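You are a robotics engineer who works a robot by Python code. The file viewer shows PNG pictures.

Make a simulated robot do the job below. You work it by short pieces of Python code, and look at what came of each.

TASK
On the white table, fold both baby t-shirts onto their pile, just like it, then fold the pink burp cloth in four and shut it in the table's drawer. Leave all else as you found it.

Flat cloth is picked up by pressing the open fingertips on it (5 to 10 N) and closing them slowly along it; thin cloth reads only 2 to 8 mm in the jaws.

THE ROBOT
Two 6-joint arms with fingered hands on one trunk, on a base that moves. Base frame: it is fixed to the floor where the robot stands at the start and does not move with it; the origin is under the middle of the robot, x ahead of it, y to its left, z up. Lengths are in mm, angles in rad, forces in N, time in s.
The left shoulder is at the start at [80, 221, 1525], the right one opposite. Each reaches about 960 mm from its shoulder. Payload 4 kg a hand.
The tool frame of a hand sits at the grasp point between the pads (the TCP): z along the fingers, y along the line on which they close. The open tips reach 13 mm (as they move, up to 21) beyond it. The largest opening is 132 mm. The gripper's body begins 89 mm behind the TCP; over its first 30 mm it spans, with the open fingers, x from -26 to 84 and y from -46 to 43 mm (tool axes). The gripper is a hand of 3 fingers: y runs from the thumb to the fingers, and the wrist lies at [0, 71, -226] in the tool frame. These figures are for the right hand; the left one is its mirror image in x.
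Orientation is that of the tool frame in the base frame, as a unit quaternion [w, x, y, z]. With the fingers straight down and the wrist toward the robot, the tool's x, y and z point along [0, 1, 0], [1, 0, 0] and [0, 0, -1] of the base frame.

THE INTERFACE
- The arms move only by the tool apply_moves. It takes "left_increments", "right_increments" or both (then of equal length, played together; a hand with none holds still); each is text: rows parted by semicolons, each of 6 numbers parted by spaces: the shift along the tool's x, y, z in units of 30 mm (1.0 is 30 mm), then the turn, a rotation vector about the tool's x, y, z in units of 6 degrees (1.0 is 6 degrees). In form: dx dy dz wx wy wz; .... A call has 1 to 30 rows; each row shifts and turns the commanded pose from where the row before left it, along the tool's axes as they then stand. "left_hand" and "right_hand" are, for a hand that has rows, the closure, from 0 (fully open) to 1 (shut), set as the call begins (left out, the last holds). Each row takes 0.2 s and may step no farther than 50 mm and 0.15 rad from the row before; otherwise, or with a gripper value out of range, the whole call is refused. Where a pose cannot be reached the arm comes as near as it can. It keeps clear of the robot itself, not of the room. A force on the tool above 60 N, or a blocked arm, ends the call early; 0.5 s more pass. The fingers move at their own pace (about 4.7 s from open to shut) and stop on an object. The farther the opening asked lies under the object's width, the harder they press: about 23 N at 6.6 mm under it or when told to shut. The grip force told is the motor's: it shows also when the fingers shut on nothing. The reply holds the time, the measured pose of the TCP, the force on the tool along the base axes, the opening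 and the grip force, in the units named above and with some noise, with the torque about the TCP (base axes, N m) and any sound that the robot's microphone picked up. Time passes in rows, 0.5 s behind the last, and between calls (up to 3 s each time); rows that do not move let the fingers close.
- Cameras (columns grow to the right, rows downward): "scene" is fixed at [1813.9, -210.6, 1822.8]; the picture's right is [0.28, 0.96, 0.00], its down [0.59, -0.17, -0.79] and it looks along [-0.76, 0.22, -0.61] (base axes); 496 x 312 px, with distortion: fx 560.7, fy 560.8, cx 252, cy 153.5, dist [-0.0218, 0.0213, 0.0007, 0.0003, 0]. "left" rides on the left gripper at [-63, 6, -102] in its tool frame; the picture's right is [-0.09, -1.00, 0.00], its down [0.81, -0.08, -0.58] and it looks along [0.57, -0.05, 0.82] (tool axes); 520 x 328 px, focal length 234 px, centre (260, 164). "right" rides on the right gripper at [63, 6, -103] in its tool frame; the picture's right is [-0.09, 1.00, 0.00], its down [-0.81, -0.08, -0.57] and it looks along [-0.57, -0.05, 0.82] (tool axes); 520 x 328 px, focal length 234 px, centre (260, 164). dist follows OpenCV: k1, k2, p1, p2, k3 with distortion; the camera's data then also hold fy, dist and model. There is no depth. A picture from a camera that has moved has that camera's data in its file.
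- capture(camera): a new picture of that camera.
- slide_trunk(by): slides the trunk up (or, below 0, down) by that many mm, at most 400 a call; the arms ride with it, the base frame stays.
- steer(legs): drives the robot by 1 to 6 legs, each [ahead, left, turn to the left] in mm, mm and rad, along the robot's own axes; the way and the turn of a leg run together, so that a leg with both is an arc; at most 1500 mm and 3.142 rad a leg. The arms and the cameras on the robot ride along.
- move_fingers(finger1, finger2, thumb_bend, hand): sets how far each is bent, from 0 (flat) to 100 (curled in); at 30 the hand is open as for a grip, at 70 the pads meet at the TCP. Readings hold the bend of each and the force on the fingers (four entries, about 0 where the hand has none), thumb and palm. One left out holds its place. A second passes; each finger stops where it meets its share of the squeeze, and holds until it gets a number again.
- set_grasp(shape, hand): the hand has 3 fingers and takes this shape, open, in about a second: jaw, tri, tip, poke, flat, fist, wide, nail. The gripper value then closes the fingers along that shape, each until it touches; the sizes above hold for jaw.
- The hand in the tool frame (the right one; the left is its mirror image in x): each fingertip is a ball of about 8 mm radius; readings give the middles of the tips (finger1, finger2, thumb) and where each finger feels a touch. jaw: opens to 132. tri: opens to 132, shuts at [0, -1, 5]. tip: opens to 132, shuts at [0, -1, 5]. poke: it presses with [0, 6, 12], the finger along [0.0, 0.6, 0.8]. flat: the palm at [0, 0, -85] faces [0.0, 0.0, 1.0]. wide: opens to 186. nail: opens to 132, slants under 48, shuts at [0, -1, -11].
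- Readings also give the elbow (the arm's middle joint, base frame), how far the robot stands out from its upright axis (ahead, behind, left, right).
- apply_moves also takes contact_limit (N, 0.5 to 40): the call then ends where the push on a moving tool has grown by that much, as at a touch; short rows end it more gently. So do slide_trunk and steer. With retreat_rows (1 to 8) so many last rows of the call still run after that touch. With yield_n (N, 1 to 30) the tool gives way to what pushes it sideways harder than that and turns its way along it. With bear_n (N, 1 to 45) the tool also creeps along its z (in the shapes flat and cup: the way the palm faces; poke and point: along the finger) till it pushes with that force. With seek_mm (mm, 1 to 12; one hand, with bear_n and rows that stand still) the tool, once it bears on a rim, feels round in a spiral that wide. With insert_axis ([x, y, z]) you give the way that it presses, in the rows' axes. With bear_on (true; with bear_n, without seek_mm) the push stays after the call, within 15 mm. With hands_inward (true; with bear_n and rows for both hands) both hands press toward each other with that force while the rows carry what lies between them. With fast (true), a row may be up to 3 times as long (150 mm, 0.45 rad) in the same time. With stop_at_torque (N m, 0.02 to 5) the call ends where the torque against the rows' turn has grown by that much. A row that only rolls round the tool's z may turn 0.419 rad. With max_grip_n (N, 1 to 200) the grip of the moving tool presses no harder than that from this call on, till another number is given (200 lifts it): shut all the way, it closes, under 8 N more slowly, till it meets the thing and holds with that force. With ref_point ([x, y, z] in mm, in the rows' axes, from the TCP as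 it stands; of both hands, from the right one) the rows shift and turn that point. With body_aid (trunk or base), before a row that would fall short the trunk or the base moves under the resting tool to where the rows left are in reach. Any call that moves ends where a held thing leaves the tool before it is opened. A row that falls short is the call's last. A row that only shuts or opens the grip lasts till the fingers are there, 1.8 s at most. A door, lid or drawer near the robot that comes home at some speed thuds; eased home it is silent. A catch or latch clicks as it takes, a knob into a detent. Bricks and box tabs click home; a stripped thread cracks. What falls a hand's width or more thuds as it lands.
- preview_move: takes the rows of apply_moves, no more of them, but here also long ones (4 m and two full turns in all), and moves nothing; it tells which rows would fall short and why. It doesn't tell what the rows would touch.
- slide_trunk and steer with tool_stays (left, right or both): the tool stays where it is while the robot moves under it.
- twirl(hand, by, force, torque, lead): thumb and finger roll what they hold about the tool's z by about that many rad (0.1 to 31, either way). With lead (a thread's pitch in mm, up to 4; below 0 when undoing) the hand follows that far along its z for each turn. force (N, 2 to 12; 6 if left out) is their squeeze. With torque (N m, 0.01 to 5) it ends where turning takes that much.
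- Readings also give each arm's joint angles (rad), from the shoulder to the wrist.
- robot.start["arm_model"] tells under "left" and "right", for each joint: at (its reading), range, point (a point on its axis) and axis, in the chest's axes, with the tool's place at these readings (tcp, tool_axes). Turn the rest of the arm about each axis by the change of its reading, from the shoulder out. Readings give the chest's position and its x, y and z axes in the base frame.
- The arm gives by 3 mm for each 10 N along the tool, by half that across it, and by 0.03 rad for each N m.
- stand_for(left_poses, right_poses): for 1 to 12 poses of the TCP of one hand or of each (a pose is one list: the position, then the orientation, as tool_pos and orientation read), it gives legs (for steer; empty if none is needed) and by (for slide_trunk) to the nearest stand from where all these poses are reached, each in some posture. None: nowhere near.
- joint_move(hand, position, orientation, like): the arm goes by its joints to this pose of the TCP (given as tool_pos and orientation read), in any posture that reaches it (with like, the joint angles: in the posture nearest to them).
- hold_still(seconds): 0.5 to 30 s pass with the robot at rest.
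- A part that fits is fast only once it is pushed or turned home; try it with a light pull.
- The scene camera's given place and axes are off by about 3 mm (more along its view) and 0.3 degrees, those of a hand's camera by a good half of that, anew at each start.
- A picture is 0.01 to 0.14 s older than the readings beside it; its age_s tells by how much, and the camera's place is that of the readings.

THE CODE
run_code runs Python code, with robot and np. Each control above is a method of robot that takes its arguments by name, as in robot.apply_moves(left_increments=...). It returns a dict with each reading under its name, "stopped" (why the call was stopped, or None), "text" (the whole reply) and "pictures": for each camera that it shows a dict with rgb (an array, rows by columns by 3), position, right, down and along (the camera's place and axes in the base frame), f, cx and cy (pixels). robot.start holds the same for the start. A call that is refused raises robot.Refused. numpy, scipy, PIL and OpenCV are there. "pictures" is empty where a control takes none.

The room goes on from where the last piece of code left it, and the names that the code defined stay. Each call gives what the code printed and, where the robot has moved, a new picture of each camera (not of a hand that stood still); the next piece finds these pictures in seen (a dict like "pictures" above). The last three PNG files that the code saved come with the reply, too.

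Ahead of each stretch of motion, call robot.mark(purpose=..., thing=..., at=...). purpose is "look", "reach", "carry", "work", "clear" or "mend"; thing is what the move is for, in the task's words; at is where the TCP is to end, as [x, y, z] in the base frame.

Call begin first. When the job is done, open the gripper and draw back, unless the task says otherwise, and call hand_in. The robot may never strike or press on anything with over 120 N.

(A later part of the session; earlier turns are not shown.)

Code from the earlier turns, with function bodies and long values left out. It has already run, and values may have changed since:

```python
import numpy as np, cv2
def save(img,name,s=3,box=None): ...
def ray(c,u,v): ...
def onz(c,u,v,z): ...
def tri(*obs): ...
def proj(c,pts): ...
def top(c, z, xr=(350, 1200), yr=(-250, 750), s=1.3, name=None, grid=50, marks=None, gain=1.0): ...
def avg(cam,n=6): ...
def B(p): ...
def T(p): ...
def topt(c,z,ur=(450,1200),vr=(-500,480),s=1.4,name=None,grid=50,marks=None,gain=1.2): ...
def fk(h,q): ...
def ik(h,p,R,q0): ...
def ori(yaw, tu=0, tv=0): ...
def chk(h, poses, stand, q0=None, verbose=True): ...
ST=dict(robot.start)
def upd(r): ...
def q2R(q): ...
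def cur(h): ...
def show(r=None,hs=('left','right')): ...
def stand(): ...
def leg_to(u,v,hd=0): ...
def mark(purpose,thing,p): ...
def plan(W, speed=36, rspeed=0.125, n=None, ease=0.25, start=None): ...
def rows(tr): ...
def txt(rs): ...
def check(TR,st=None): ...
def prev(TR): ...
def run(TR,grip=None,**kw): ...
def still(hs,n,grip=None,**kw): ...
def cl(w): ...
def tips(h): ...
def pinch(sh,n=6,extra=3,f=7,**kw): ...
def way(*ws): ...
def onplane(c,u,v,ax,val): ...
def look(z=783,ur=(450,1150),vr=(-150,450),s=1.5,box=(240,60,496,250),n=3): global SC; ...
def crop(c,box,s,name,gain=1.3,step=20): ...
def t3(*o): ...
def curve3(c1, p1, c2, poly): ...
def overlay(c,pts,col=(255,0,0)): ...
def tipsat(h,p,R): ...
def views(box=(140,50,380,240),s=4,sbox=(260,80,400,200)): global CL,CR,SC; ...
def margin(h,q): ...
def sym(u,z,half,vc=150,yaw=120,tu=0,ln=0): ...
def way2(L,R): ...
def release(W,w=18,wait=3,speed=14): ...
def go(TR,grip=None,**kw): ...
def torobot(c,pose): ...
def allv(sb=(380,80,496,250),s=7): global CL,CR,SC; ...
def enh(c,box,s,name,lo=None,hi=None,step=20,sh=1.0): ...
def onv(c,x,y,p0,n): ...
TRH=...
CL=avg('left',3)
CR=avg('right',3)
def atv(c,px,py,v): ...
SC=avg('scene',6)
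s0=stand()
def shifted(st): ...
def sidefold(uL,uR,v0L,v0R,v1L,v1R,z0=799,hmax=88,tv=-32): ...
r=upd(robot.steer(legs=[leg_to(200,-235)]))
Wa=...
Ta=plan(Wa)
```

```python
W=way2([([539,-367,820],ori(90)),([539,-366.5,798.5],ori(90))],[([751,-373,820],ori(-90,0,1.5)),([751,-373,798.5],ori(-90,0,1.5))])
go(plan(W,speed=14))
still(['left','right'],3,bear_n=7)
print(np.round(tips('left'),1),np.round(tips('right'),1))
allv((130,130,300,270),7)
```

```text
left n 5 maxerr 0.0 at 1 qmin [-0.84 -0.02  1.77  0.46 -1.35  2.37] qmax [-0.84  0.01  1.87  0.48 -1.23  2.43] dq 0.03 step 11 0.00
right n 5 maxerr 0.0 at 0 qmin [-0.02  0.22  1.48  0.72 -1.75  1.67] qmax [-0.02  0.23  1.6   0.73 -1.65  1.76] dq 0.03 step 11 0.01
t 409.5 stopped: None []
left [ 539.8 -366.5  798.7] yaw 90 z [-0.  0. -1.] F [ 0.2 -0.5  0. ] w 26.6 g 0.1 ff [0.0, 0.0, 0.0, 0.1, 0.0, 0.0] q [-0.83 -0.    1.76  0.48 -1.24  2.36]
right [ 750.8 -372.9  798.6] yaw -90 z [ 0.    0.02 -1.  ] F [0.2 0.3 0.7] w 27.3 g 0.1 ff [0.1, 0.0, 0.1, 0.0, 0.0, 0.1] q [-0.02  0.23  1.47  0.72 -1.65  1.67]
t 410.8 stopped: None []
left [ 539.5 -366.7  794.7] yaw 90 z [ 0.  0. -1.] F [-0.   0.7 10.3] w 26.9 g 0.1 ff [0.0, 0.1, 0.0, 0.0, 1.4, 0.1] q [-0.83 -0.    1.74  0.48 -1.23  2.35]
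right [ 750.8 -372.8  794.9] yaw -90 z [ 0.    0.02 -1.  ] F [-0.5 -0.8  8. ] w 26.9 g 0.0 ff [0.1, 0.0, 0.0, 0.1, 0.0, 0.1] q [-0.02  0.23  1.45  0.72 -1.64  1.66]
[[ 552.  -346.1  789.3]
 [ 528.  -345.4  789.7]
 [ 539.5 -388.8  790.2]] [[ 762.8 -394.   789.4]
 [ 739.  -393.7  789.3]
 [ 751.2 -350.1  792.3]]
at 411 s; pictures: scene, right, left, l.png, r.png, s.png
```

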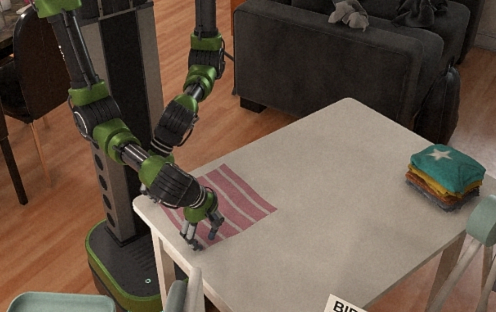

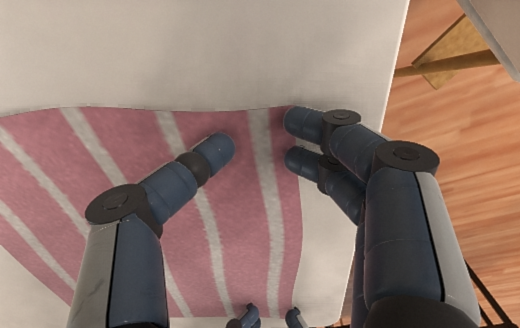

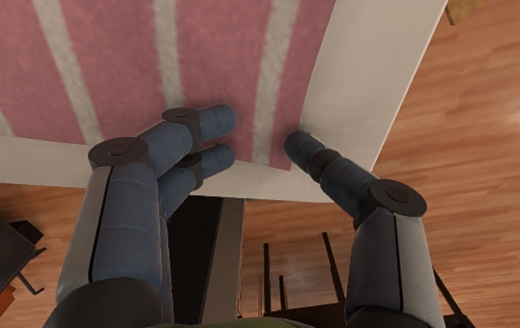

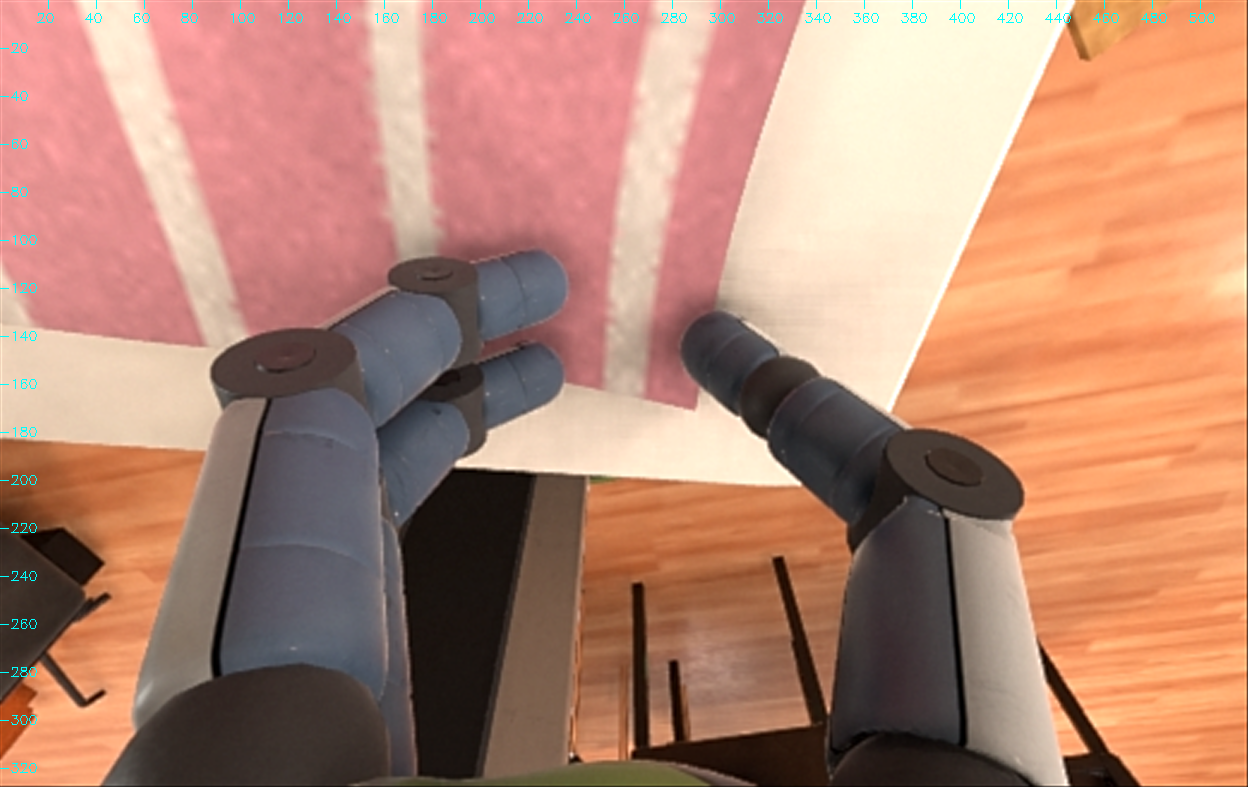

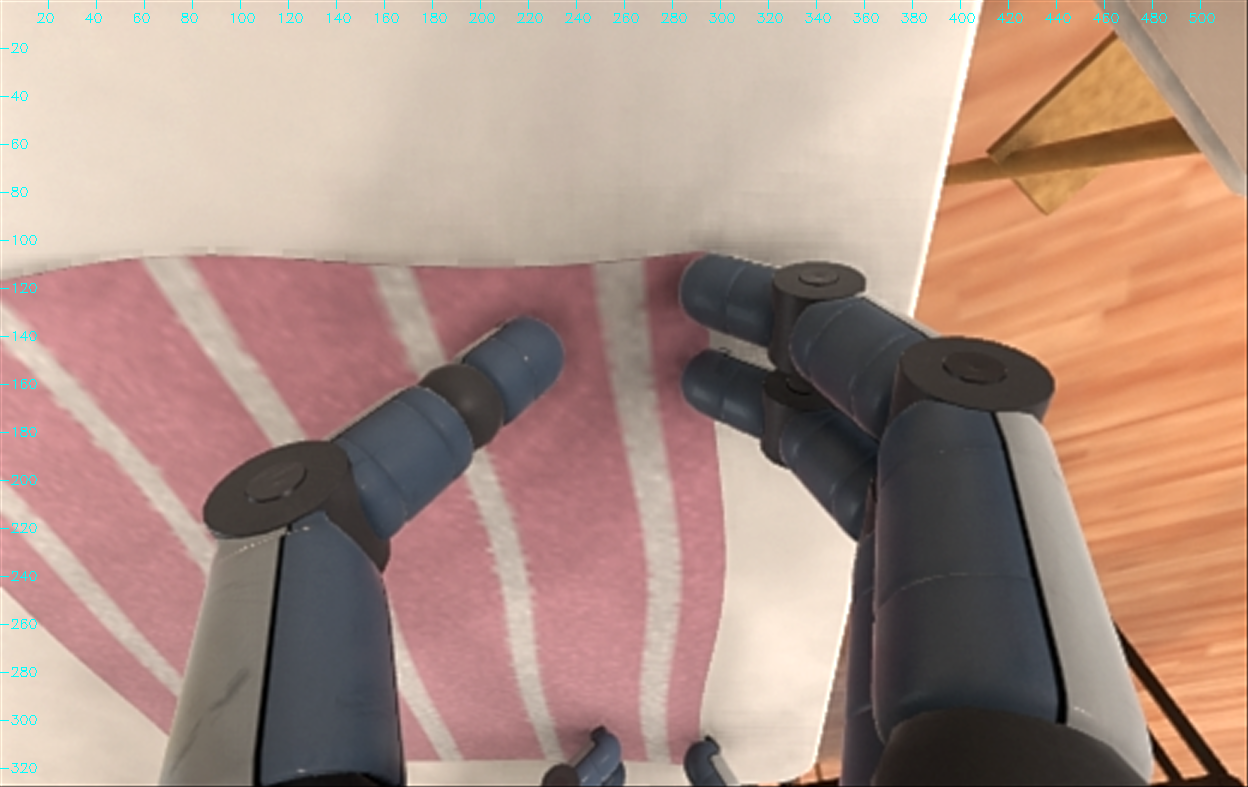

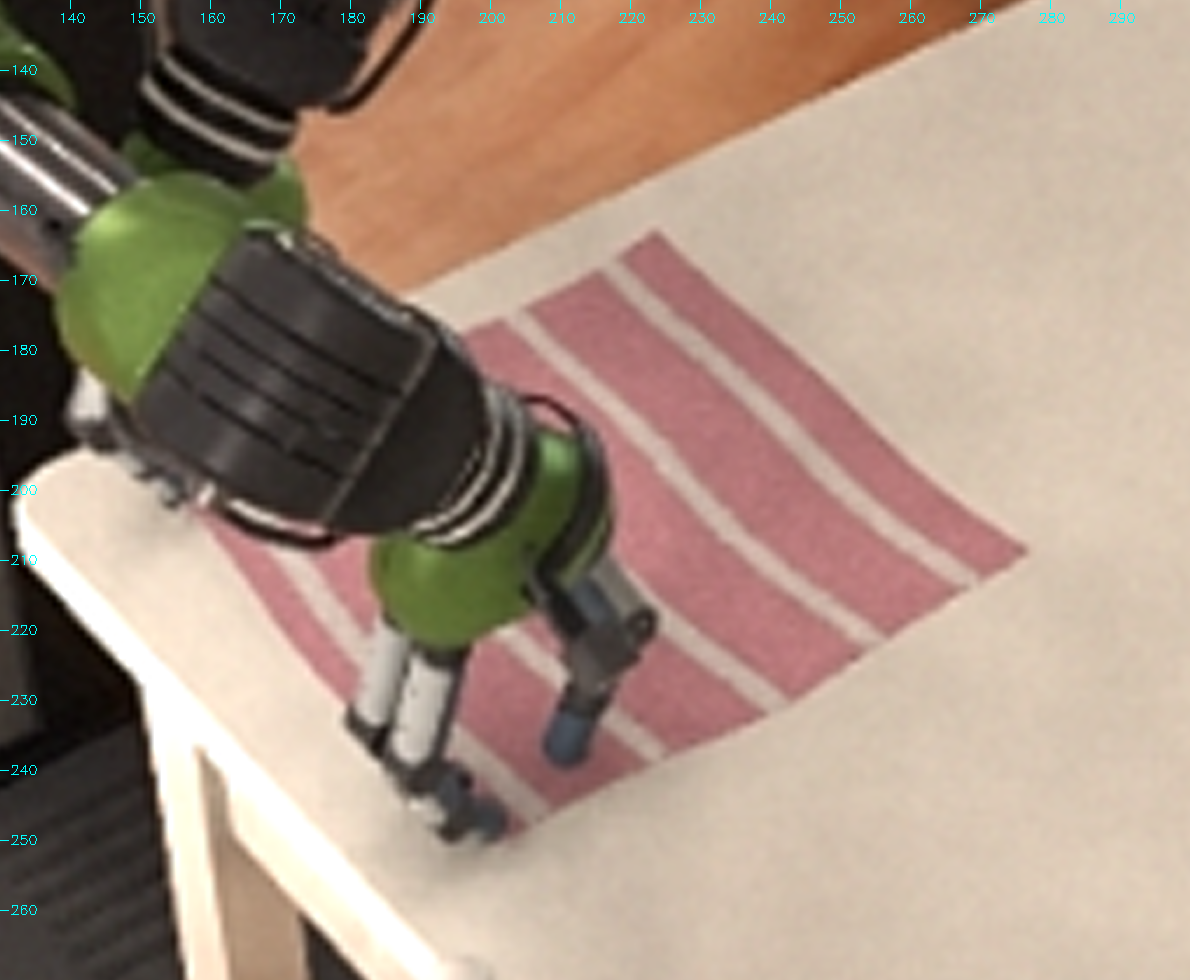

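```python
p,R=cur('right')
run(plan({'right':[(p+np.array([0,-0.3,-1.2]),ori(-90,0,-2.2))]},n=2),bear_n=7)
print(np.round(tips('right'),1))
mark('work','pink burp cloth',(540,-175,803))
pinch({'left':(0,12,0),'right':(0,12,0)})
print(np.round(tips('left'),1),np.round(tips('right'),1))
allv((130,130,300,270),7)
```

```text
t 411.9 stopped: None []
right [ 751.1 -371.6  795.2] yaw -90 z [-0.   -0.03 -1.  ] F [-0.1  0.3  6.9] w 24.1 g 0.0 ff [0.0, 0.0, 0.0, 0.0, 0.1, 0.0] q [-0.04  0.24  1.45  0.67 -1.64  1.68]
[[ 763.1 -392.9  789.5]
 [ 738.9 -392.3  789.9]
 [ 750.6 -351.7  790.6]]
t 414.2 stopped: None []
left [ 540.5 -355.6  795.2] yaw 90 z [-0. -0. -1.] F [ 0.3 -1.5  6.1] w 0.0 g 22.8 ff [0.1, 0.0, 0.0, 0.1, 0.0, 0.1] q [-0.81 -0.02  1.77  0.49 -1.24  2.33]
right [ 751.  -360.8  794.2] yaw -90 z [-0.   -0.03 -1.  ] F [-0.  -0.3  2.4] w 0.0 g 23.4 ff [0.0, 0.0, 0.0, 0.0, 0.1, 0.1] q [-0.07  0.24  1.45  0.66 -1.62  1.7 ]
[[ 552.7 -352.7  790. ]
 [ 528.1 -354.5  791.9]
 [ 540.  -363.8  792.4]] [[ 762.6 -359.3  789.4]
 [ 738.8 -360.2  789.3]
 [ 751.5 -359.2  791.9]]
at 415 s; pictures: scene, right, left, l.png, r.png, s.png
```

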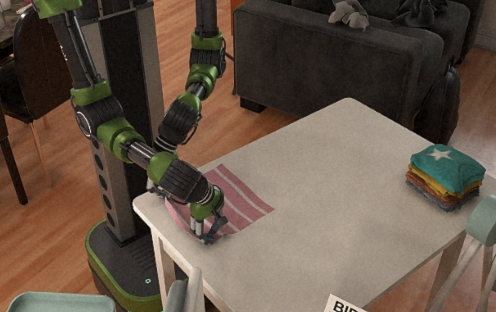

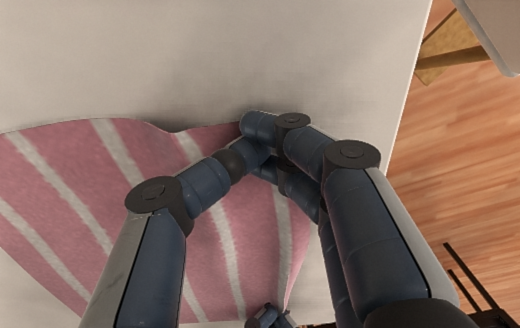

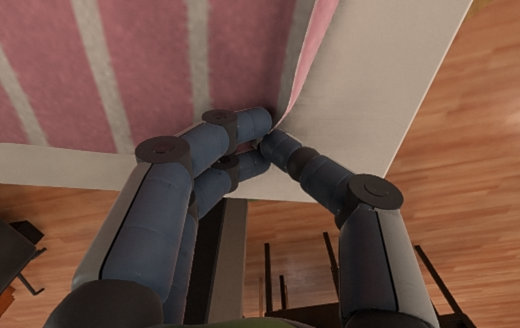

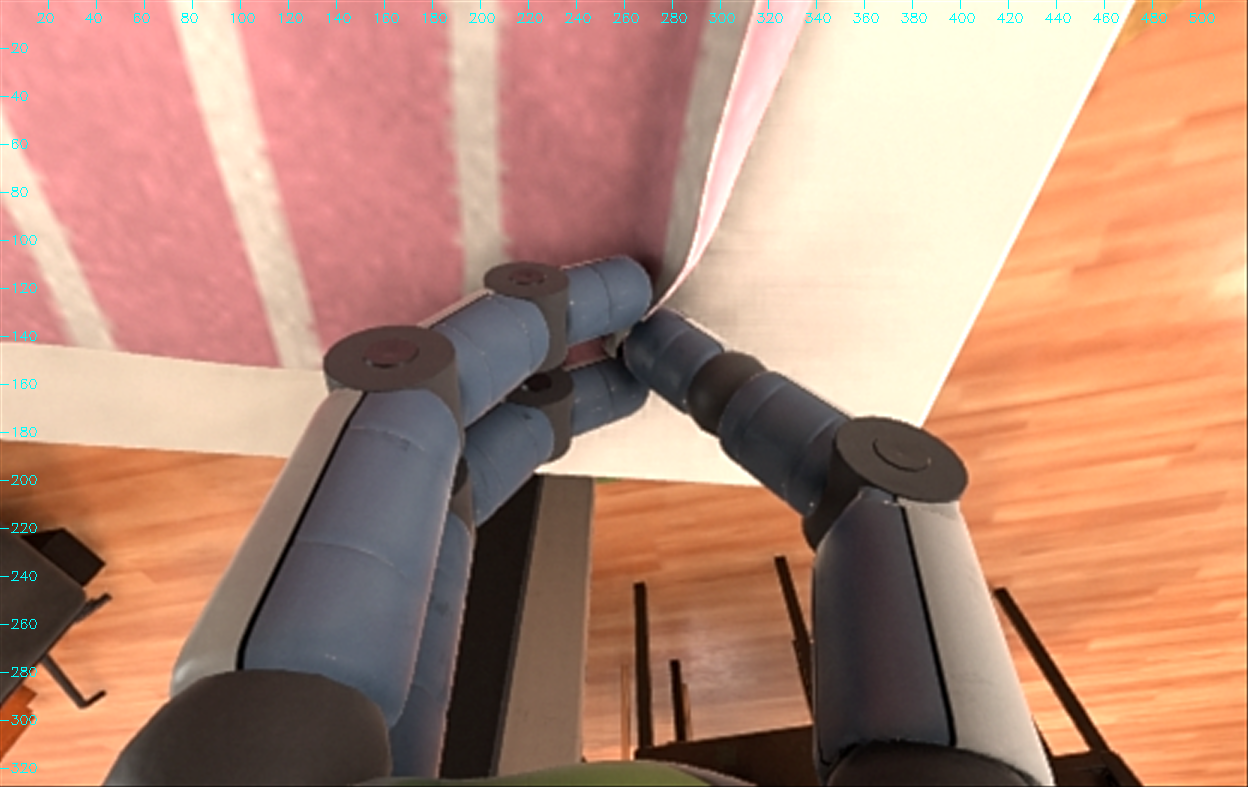

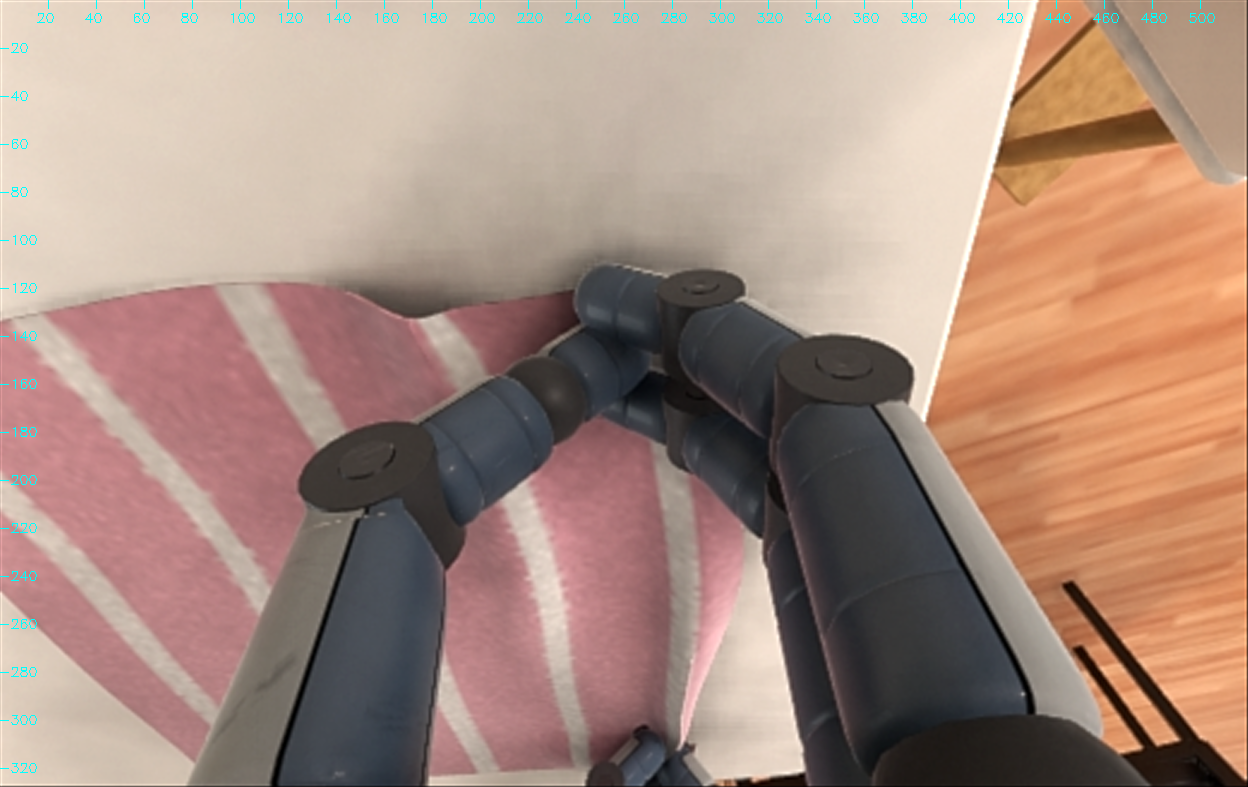

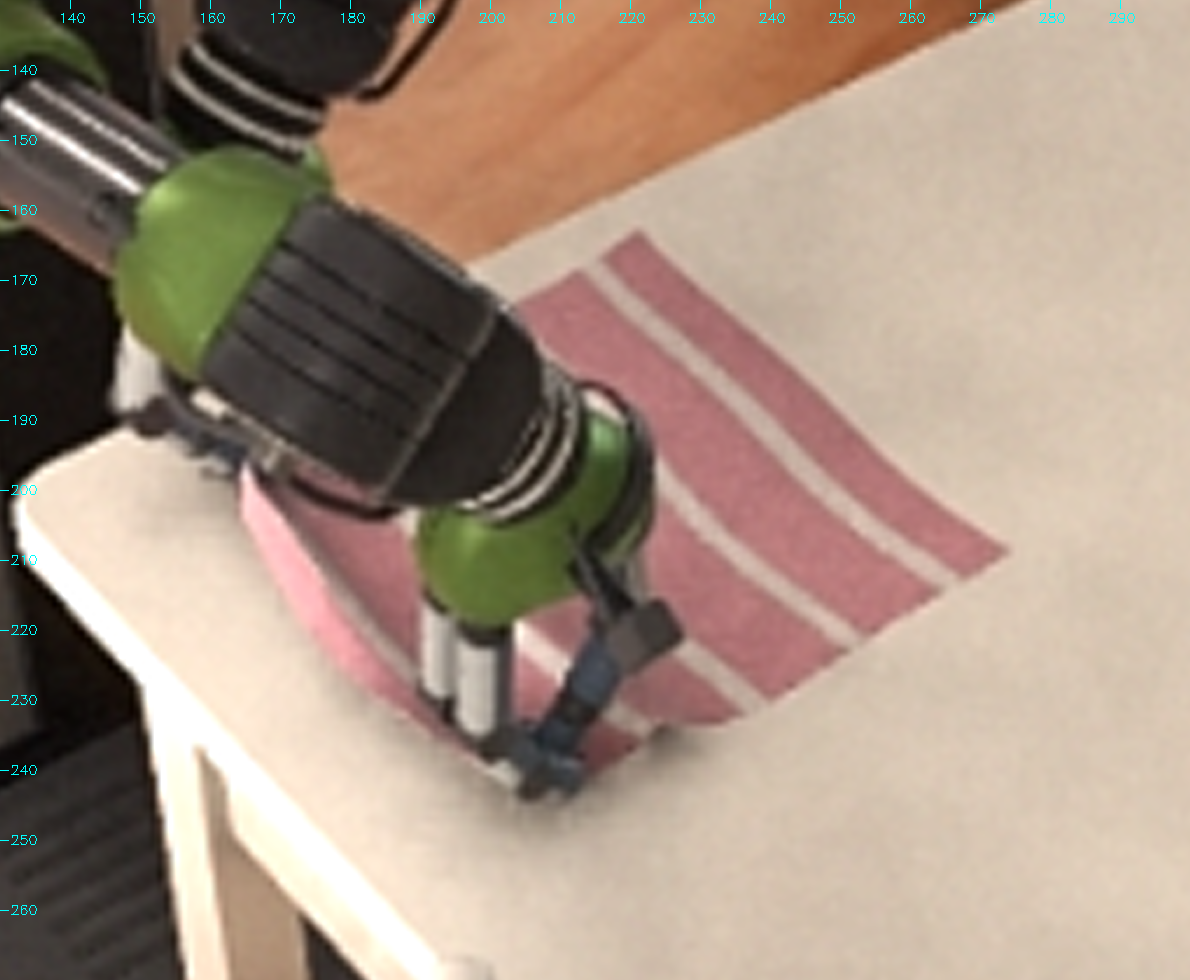

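```python
mark('mend','pink burp cloth',(751,-373,795))
p,R=cur('right')
tr=[(p,R)]+[(p+np.array([0,-11*i/5,0]),R) for i in range(1,6)]
p2=tr[-1][0]
tr+=[(p2+np.array([0,-0.5,4]),ori(-90,0,-3.5)),(p2+np.array([0,-1,9]),ori(-90,0,-5))]
run({'right':tr},cl(28))
print(np.round(tips('right'),1))
allv((130,130,300,270),7)
```

```text
t 417.3 stopped: None []
right [ 751.3 -372.6  801.7] yaw -90 z [ 0.   -0.09 -1.  ] F [-0.   0.4 -0.3] w 28.7 g 0.0 ff [0.0, 0.0, 0.1, 0.0, 0.0, 0.0] q [-0.07  0.24  1.49  0.61 -1.65  1.73]
[[ 762.8 -394.6  798.6]
 [ 739.1 -395.1  798.6]
 [ 752.5 -348.8  794.8]]
at 417 s; pictures: scene, right, l.png, r.png, s.png
```

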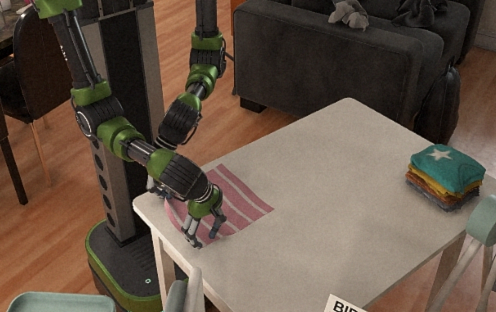

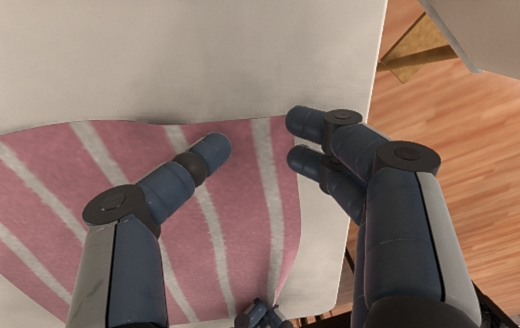

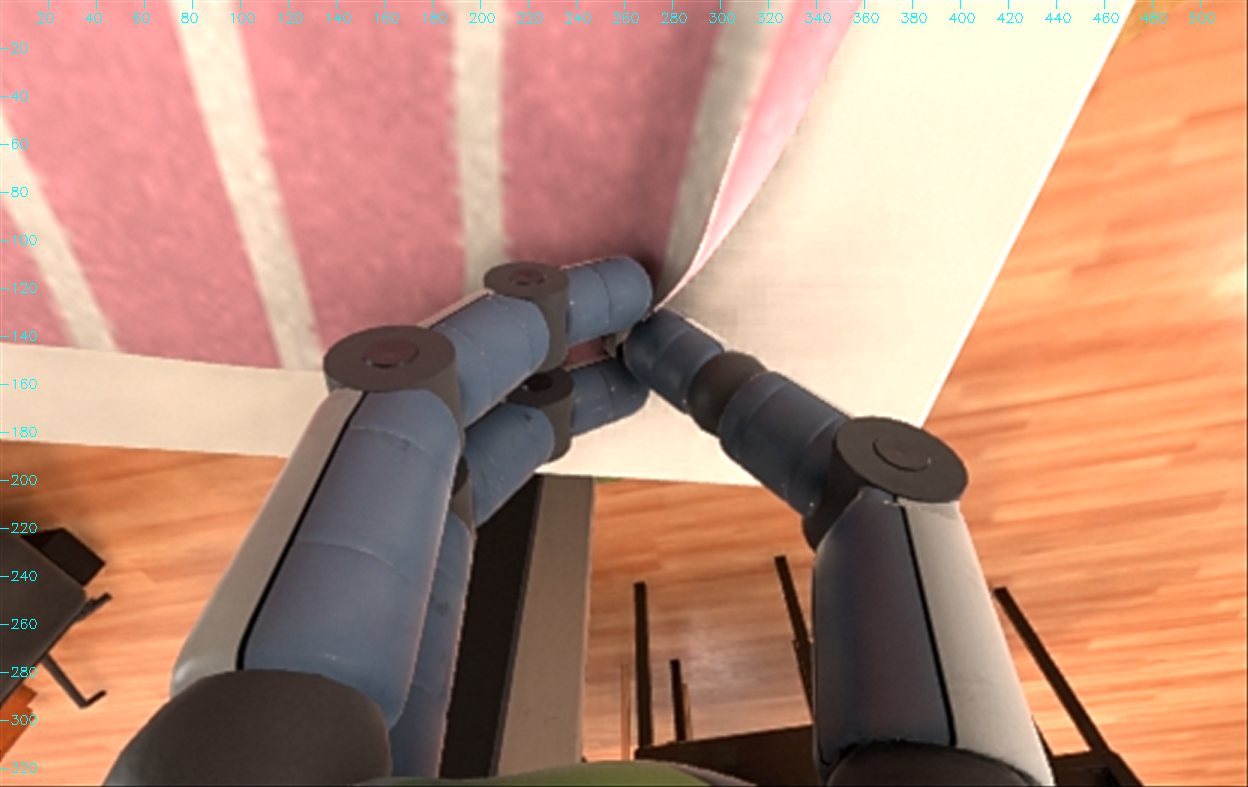

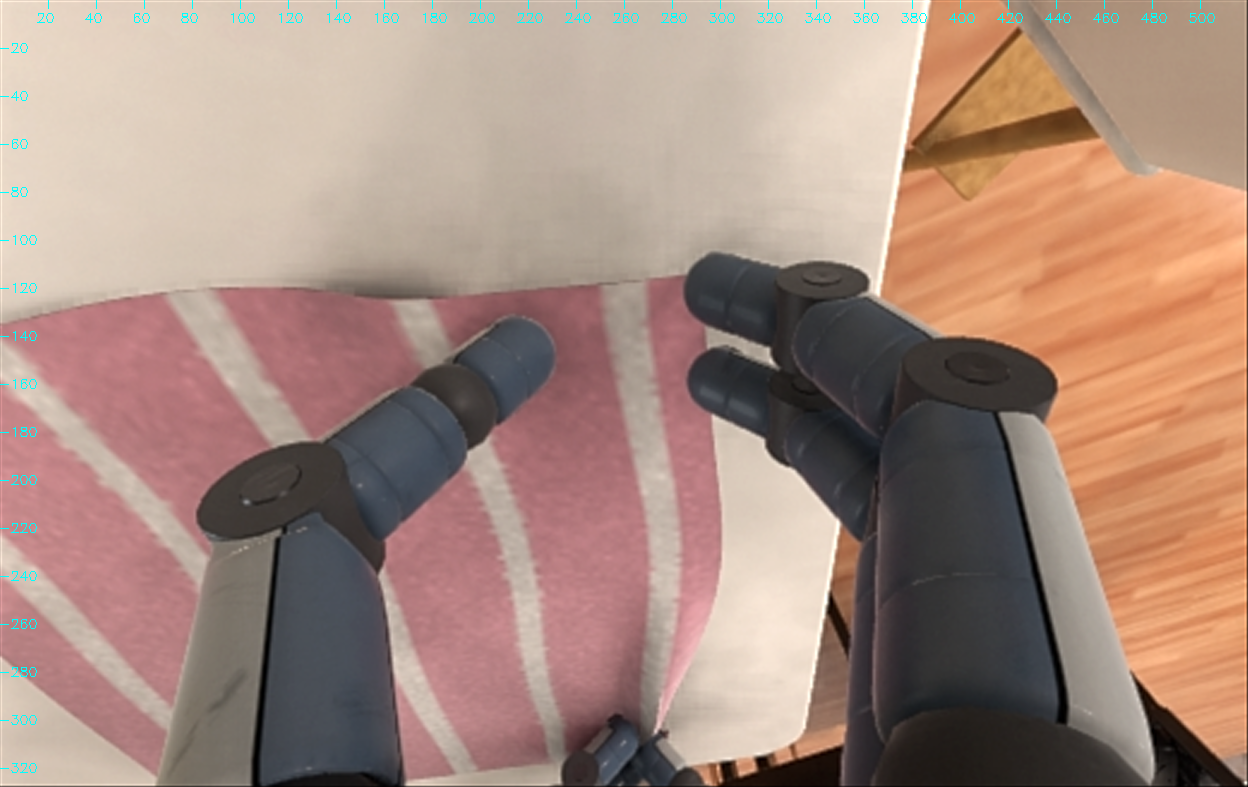

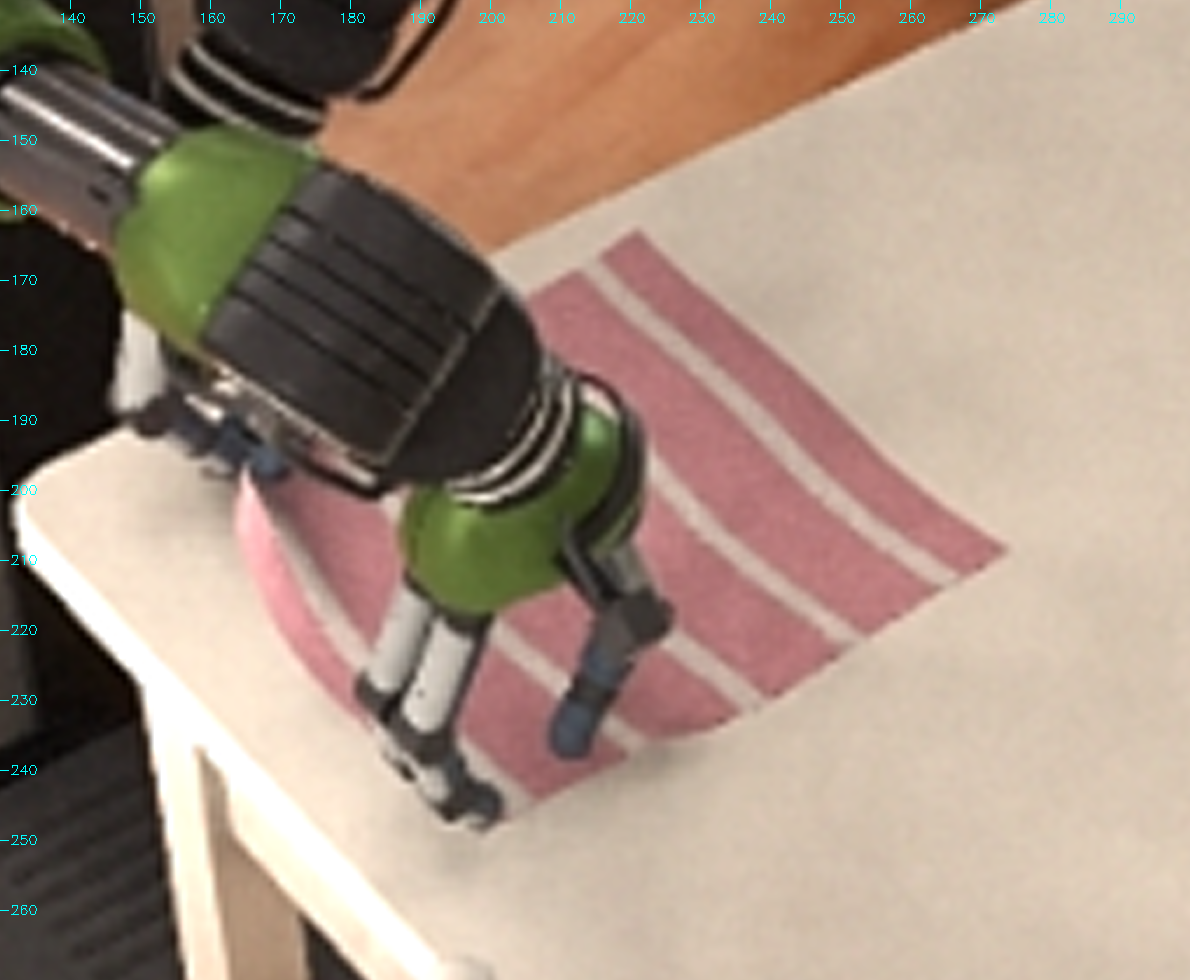

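```python
print([np.round(T(onz(CR,*p,783)),1).tolist() for p in [(292,114),(294,140),(297,180),(300,220),(250,118),(200,123)]])
print(np.round(T(onz(SC,274,208.5,784))),np.round(T(onz(SC,221,163,784))))
print(np.round(T(onz(CL,120,153,783))),np.round(T(onz(CL,40,146,783))))
```

```text
[[759.8, -393.1, 783.0], [743.1, -394.0, 783.0], [711.9, -395.6, 783.0], [671.6, -397.7, 783.0], [760.6, -369.6, 783.0], [761.5, -342.1, 783.0]]
[ 767. -153.  784.] [ 519. -150.  784.]
[ 523. -276.  783.] [ 524. -232.  783.]
at 417 s; pictures: none, as the robot has not moved
```

```python
run(plan({'right':[([745,-375,800],ori(-90,0,-3.8)),([744.5,-375.5,796.5],ori(-90,0,-3.6))]},n=3))
still(['right'],3,bear_n=8)
print(np.round(tips('right'),1))
CR=avg('right',3); crop(CR,(180,80,360,200),6,'r.png',1.6)
```

```text
t 418.4 stopped: None []
right [ 744.2 -376.   797. ] yaw -90 z [ 0.   -0.07 -1.  ] F [0.6 0.4 0.3] w 28.7 g 0.1 ff [0.1, 0.0, 0.1, 0.0, 0.0, 0.0] q [-0.05  0.22  1.5   0.63 -1.65  1.7 ]
t 419.7 stopped: None []
right [ 744.4 -374.9  795.6] yaw -90 z [ 0.   -0.06 -1.  ] F [-1.1  0.9  9.3] w 28.3 g 0.0 ff [0.0, 0.0, 0.1, 0.0, 0.0, 0.0] q [-0.05  0.22  1.49  0.64 -1.65  1.69]
[[ 756.1 -396.7  791.7]
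 [ 732.4 -397.4  791.7]
 [ 744.9 -353.2  789.8]]
at 420 s; pictures: scene, right, r.png
```

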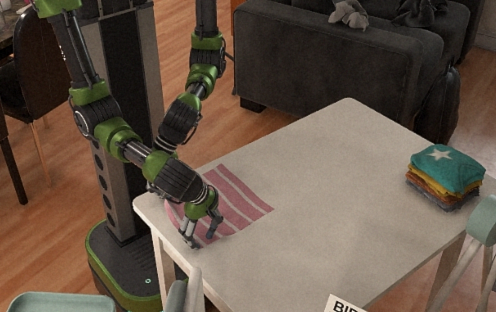

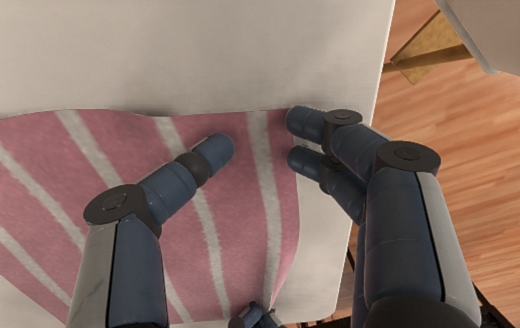

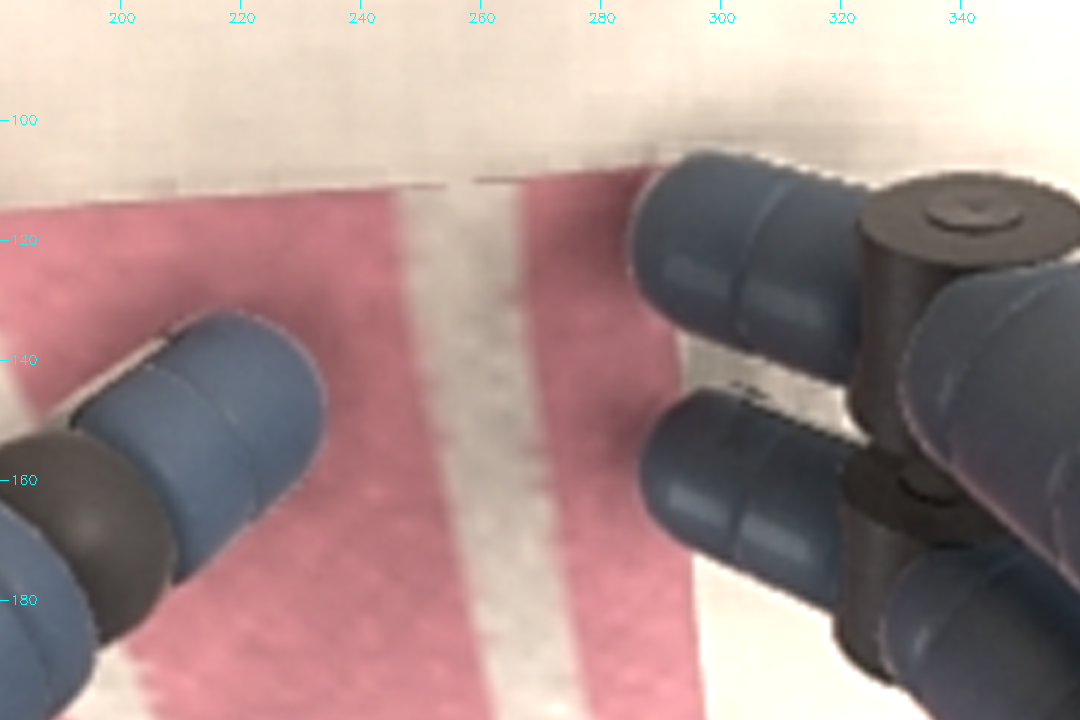

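```python
p,R=cur('right')
run(plan({'right':[(p+np.array([0,-0.3,-1.0]),ori(-90,0,-1.4))]},n=2),bear_n=9)
print(np.round(tips('right'),1))
print({k:v for k,v in ST.items() if 'right' in k and ('touch' in k or 'finger' in k)})
```

```text
t 420.8 stopped: None []
right [ 744.6 -375.7  795.4] yaw -90 z [ 0.   -0.02 -1.  ] F [-0.9 -0.6  9. ] w 27.6 g 0.0 ff [0.0, 0.0, 0.0, 0.1, 0.1, 0.1] q [-0.04  0.22  1.48  0.67 -1.65  1.68]
[[ 756.2 -397.4  790.8]
 [ 732.5 -398.   790.8]
 [ 745.3 -351.9  790.8]]
{'right_finger forces': [0.0, 0.0, 0.0, 0.1, 0.1, 0.1], 'right_fingertips': [[11.6, 21.6, 5.1], [-12.1, 22.2, 5.1], [0.7, -23.9, 4.0]], 'right_touch': [None, None, [4.4, -27.8, 13.4]]}
at 421 s; pictures: scene
```

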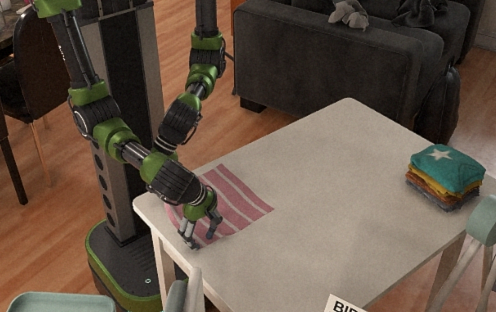

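```python
p,R=cur('right')
run(plan({'right':[(p+np.array([0,0,-0.8]),ori(-90,0,0.4))]},n=2),bear_n=10)
print(np.round(tips('right'),1),ST['right_fingertips'],ST['right_touch'])
print(ST['left_fingertips'],ST['left_touch'])
```

```text
t 421.9 stopped: None []
right [ 744.6 -376.3  794.5] yaw -90 z [ 0. -0. -1.] F [ 0.  -2.1 10.4] w 29.0 g 0.0 ff [0.0, 0.0, 0.1, 0.1, 0.1, 0.1] q [-0.02  0.22  1.48  0.7  -1.65  1.66]
[[ 756.2 -397.9  789.5]
 [ 732.5 -398.5  789.4]
 [ 745.3 -352.4  790.5]] [[11.6, 21.6, 5.1], [-12.1, 22.2, 5.1], [0.7, -23.9, 4.0]] [None, None, [4.4, -27.8, 13.4]]
[[-12.2, 2.9, 5.2], [11.7, 0.4, 2.8], [0.5, -8.2, 2.8]] [None, None, [-0.1, -23.8, 14.6]]
at 422 s; pictures: scene
```

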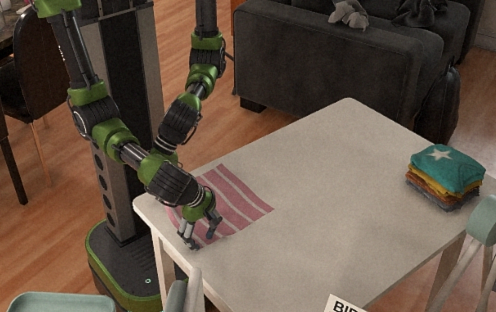

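```python
p,R=cur('right')
tr=[(p+np.array([0,7.5*min(1,i/3),-0.4*min(1,i/3)]),R) for i in range(5)]
run({'right':tr},cl(14))
print(np.round(tips('right'),1),ST['right_fingertips'],ST['right_touch'])
CR=avg('right',3); crop(CR,(150,70,370,260),5,'r.png',1.6)
```

```text
t 423.4 stopped: None []
right [ 744.1 -368.3  791.9] yaw -90 z [-0. -0. -1.] F [ 0.2 -0.4  3.7] w 9.8 g 2.3 ff [0.4, 0.3, 0.0, 0.0, 0.1, 0.0] q [-0.04  0.22  1.47  0.7  -1.63  1.68]
[[ 756.1 -374.9  789.5]
 [ 731.9 -375.5  789.2]
 [ 744.  -359.5  790.3]] [[12.0, 6.6, 2.4], [-12.2, 7.2, 2.7], [-0.1, -8.8, 1.6]] [[12.2, 5.2, 12.5], [-10.9, 4.3, 11.9], None]
at 424 s; pictures: scene, right, r.png
```

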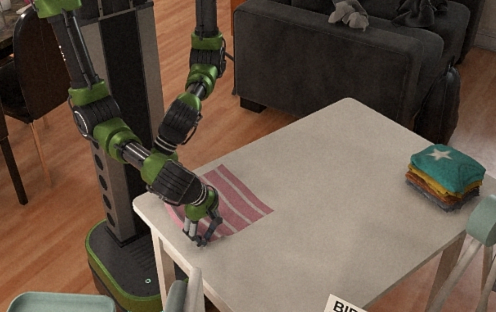

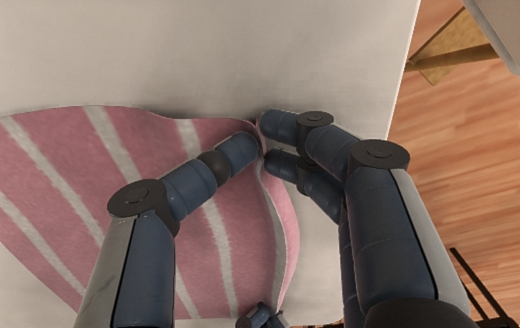

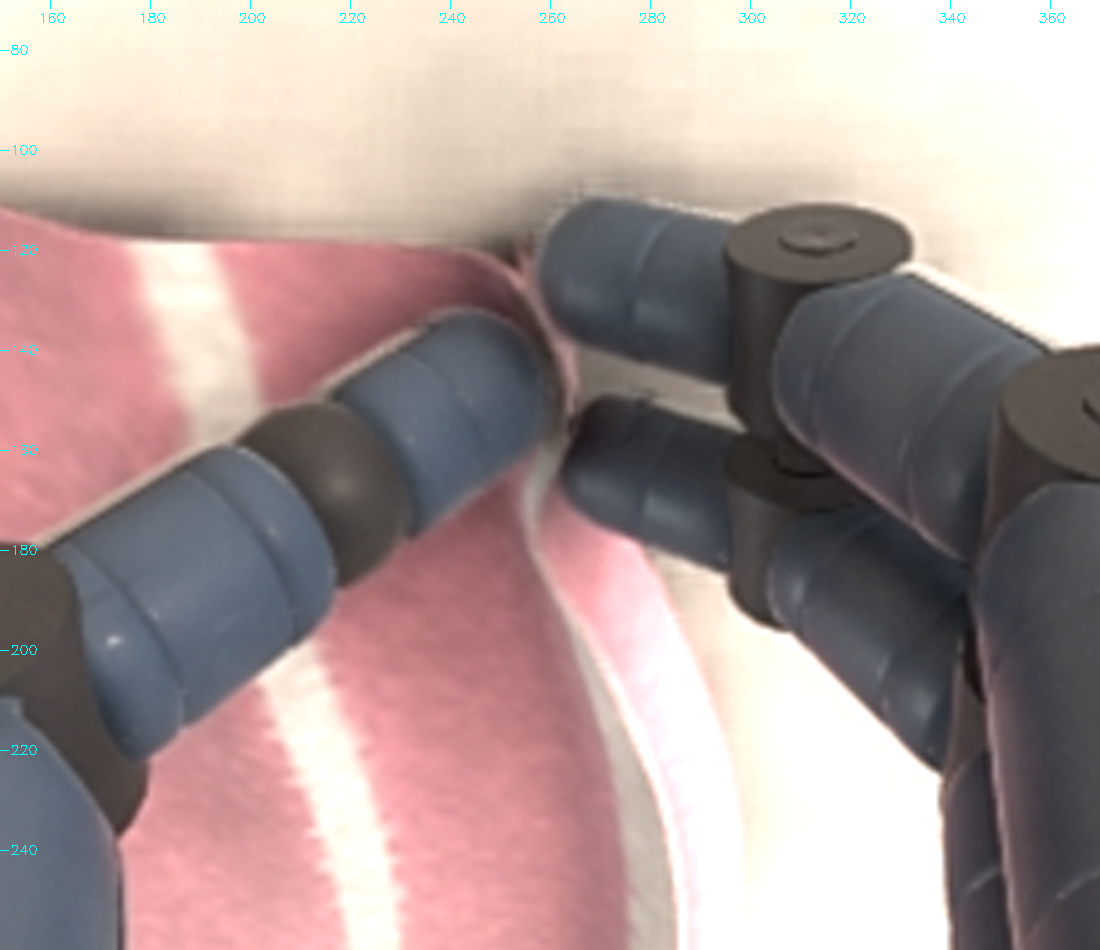

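```python
still(['right'],4,1.0,bear_n=6)
print(np.round(tips('right'),1),ST['right_fingertips'],ST['right_touch'])
mark('work','pink burp cloth',(540,-175,803))
pL,_=cur('left');pR,_=cur('right')
W=way2([(pL+[0.5,2,14],ori(90,0,0)),(pL+[1,14,40],ori(90,0,-3))],[(pR+[0,3,16],ori(-90,0,0)),(pR+[0,16,42],ori(-90,0,-3))])
go(plan(W,speed=12))
allv((130,130,300,270),7)
```

```text
t 425.1 stopped: None []
right [ 744.2 -368.2  791.8] yaw -90 z [ 0. -0. -1.] F [-0.4 -1.3  6.1] w 5.9 g 22.5 ff [3.2, 1.3, 0.0, 0.0, 0.0, 0.0] q [-0.04  0.22  1.47  0.7  -1.63  1.68]
[[ 756.2 -374.3  788.8]
 [ 731.6 -373.6  788.8]
 [ 745.2 -361.8  790. ]] [[12.0, 6.1, 3.0], [-12.6, 5.4, 3.0], [1.0, -6.4, 1.8]] [[10.6, 2.7, 10.9], [-11.5, 3.4, 10.5], None]
left n 5 maxerr 0.0 at 5 qmin [-0.82 -0.07  1.78  0.49 -1.32  2.34] qmax [-0.77 -0.04  1.92  0.54 -1.23  2.36] dq 0.04 step 11 0.02
right n 5 maxerr 0.0 at 5 qmin [-0.1   0.2   1.49  0.65 -1.7   1.68] qmax [-0.04  0.21  1.6   0.7  -1.63  1.8 ] dq 0.03 step 11 0.02
t 427.0 stopped: None []
left [ 540.4 -341.1  832.1] yaw 90 z [ 0.   -0.05 -1.  ] F [-0.4 -1.1  0.1] w 0.0 g 22.6 ff [0.0, 0.0, 0.0, 0.0, 0.1, 0.0] q [-0.76 -0.06  1.91  0.53 -1.32  2.33]
right [ 744.3 -353.2  831.1] yaw -90 z [-0.   -0.05 -1.  ] F [-0.2 -0.2 -0.2] w 5.6 g 23.2 ff [0.0, 0.0, 0.1, 0.0, 0.1, 0.1] q [-0.09  0.23  1.58  0.65 -1.7   1.79]
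at 428 s; pictures: scene, right, left, l.png, r.png, s.png
```

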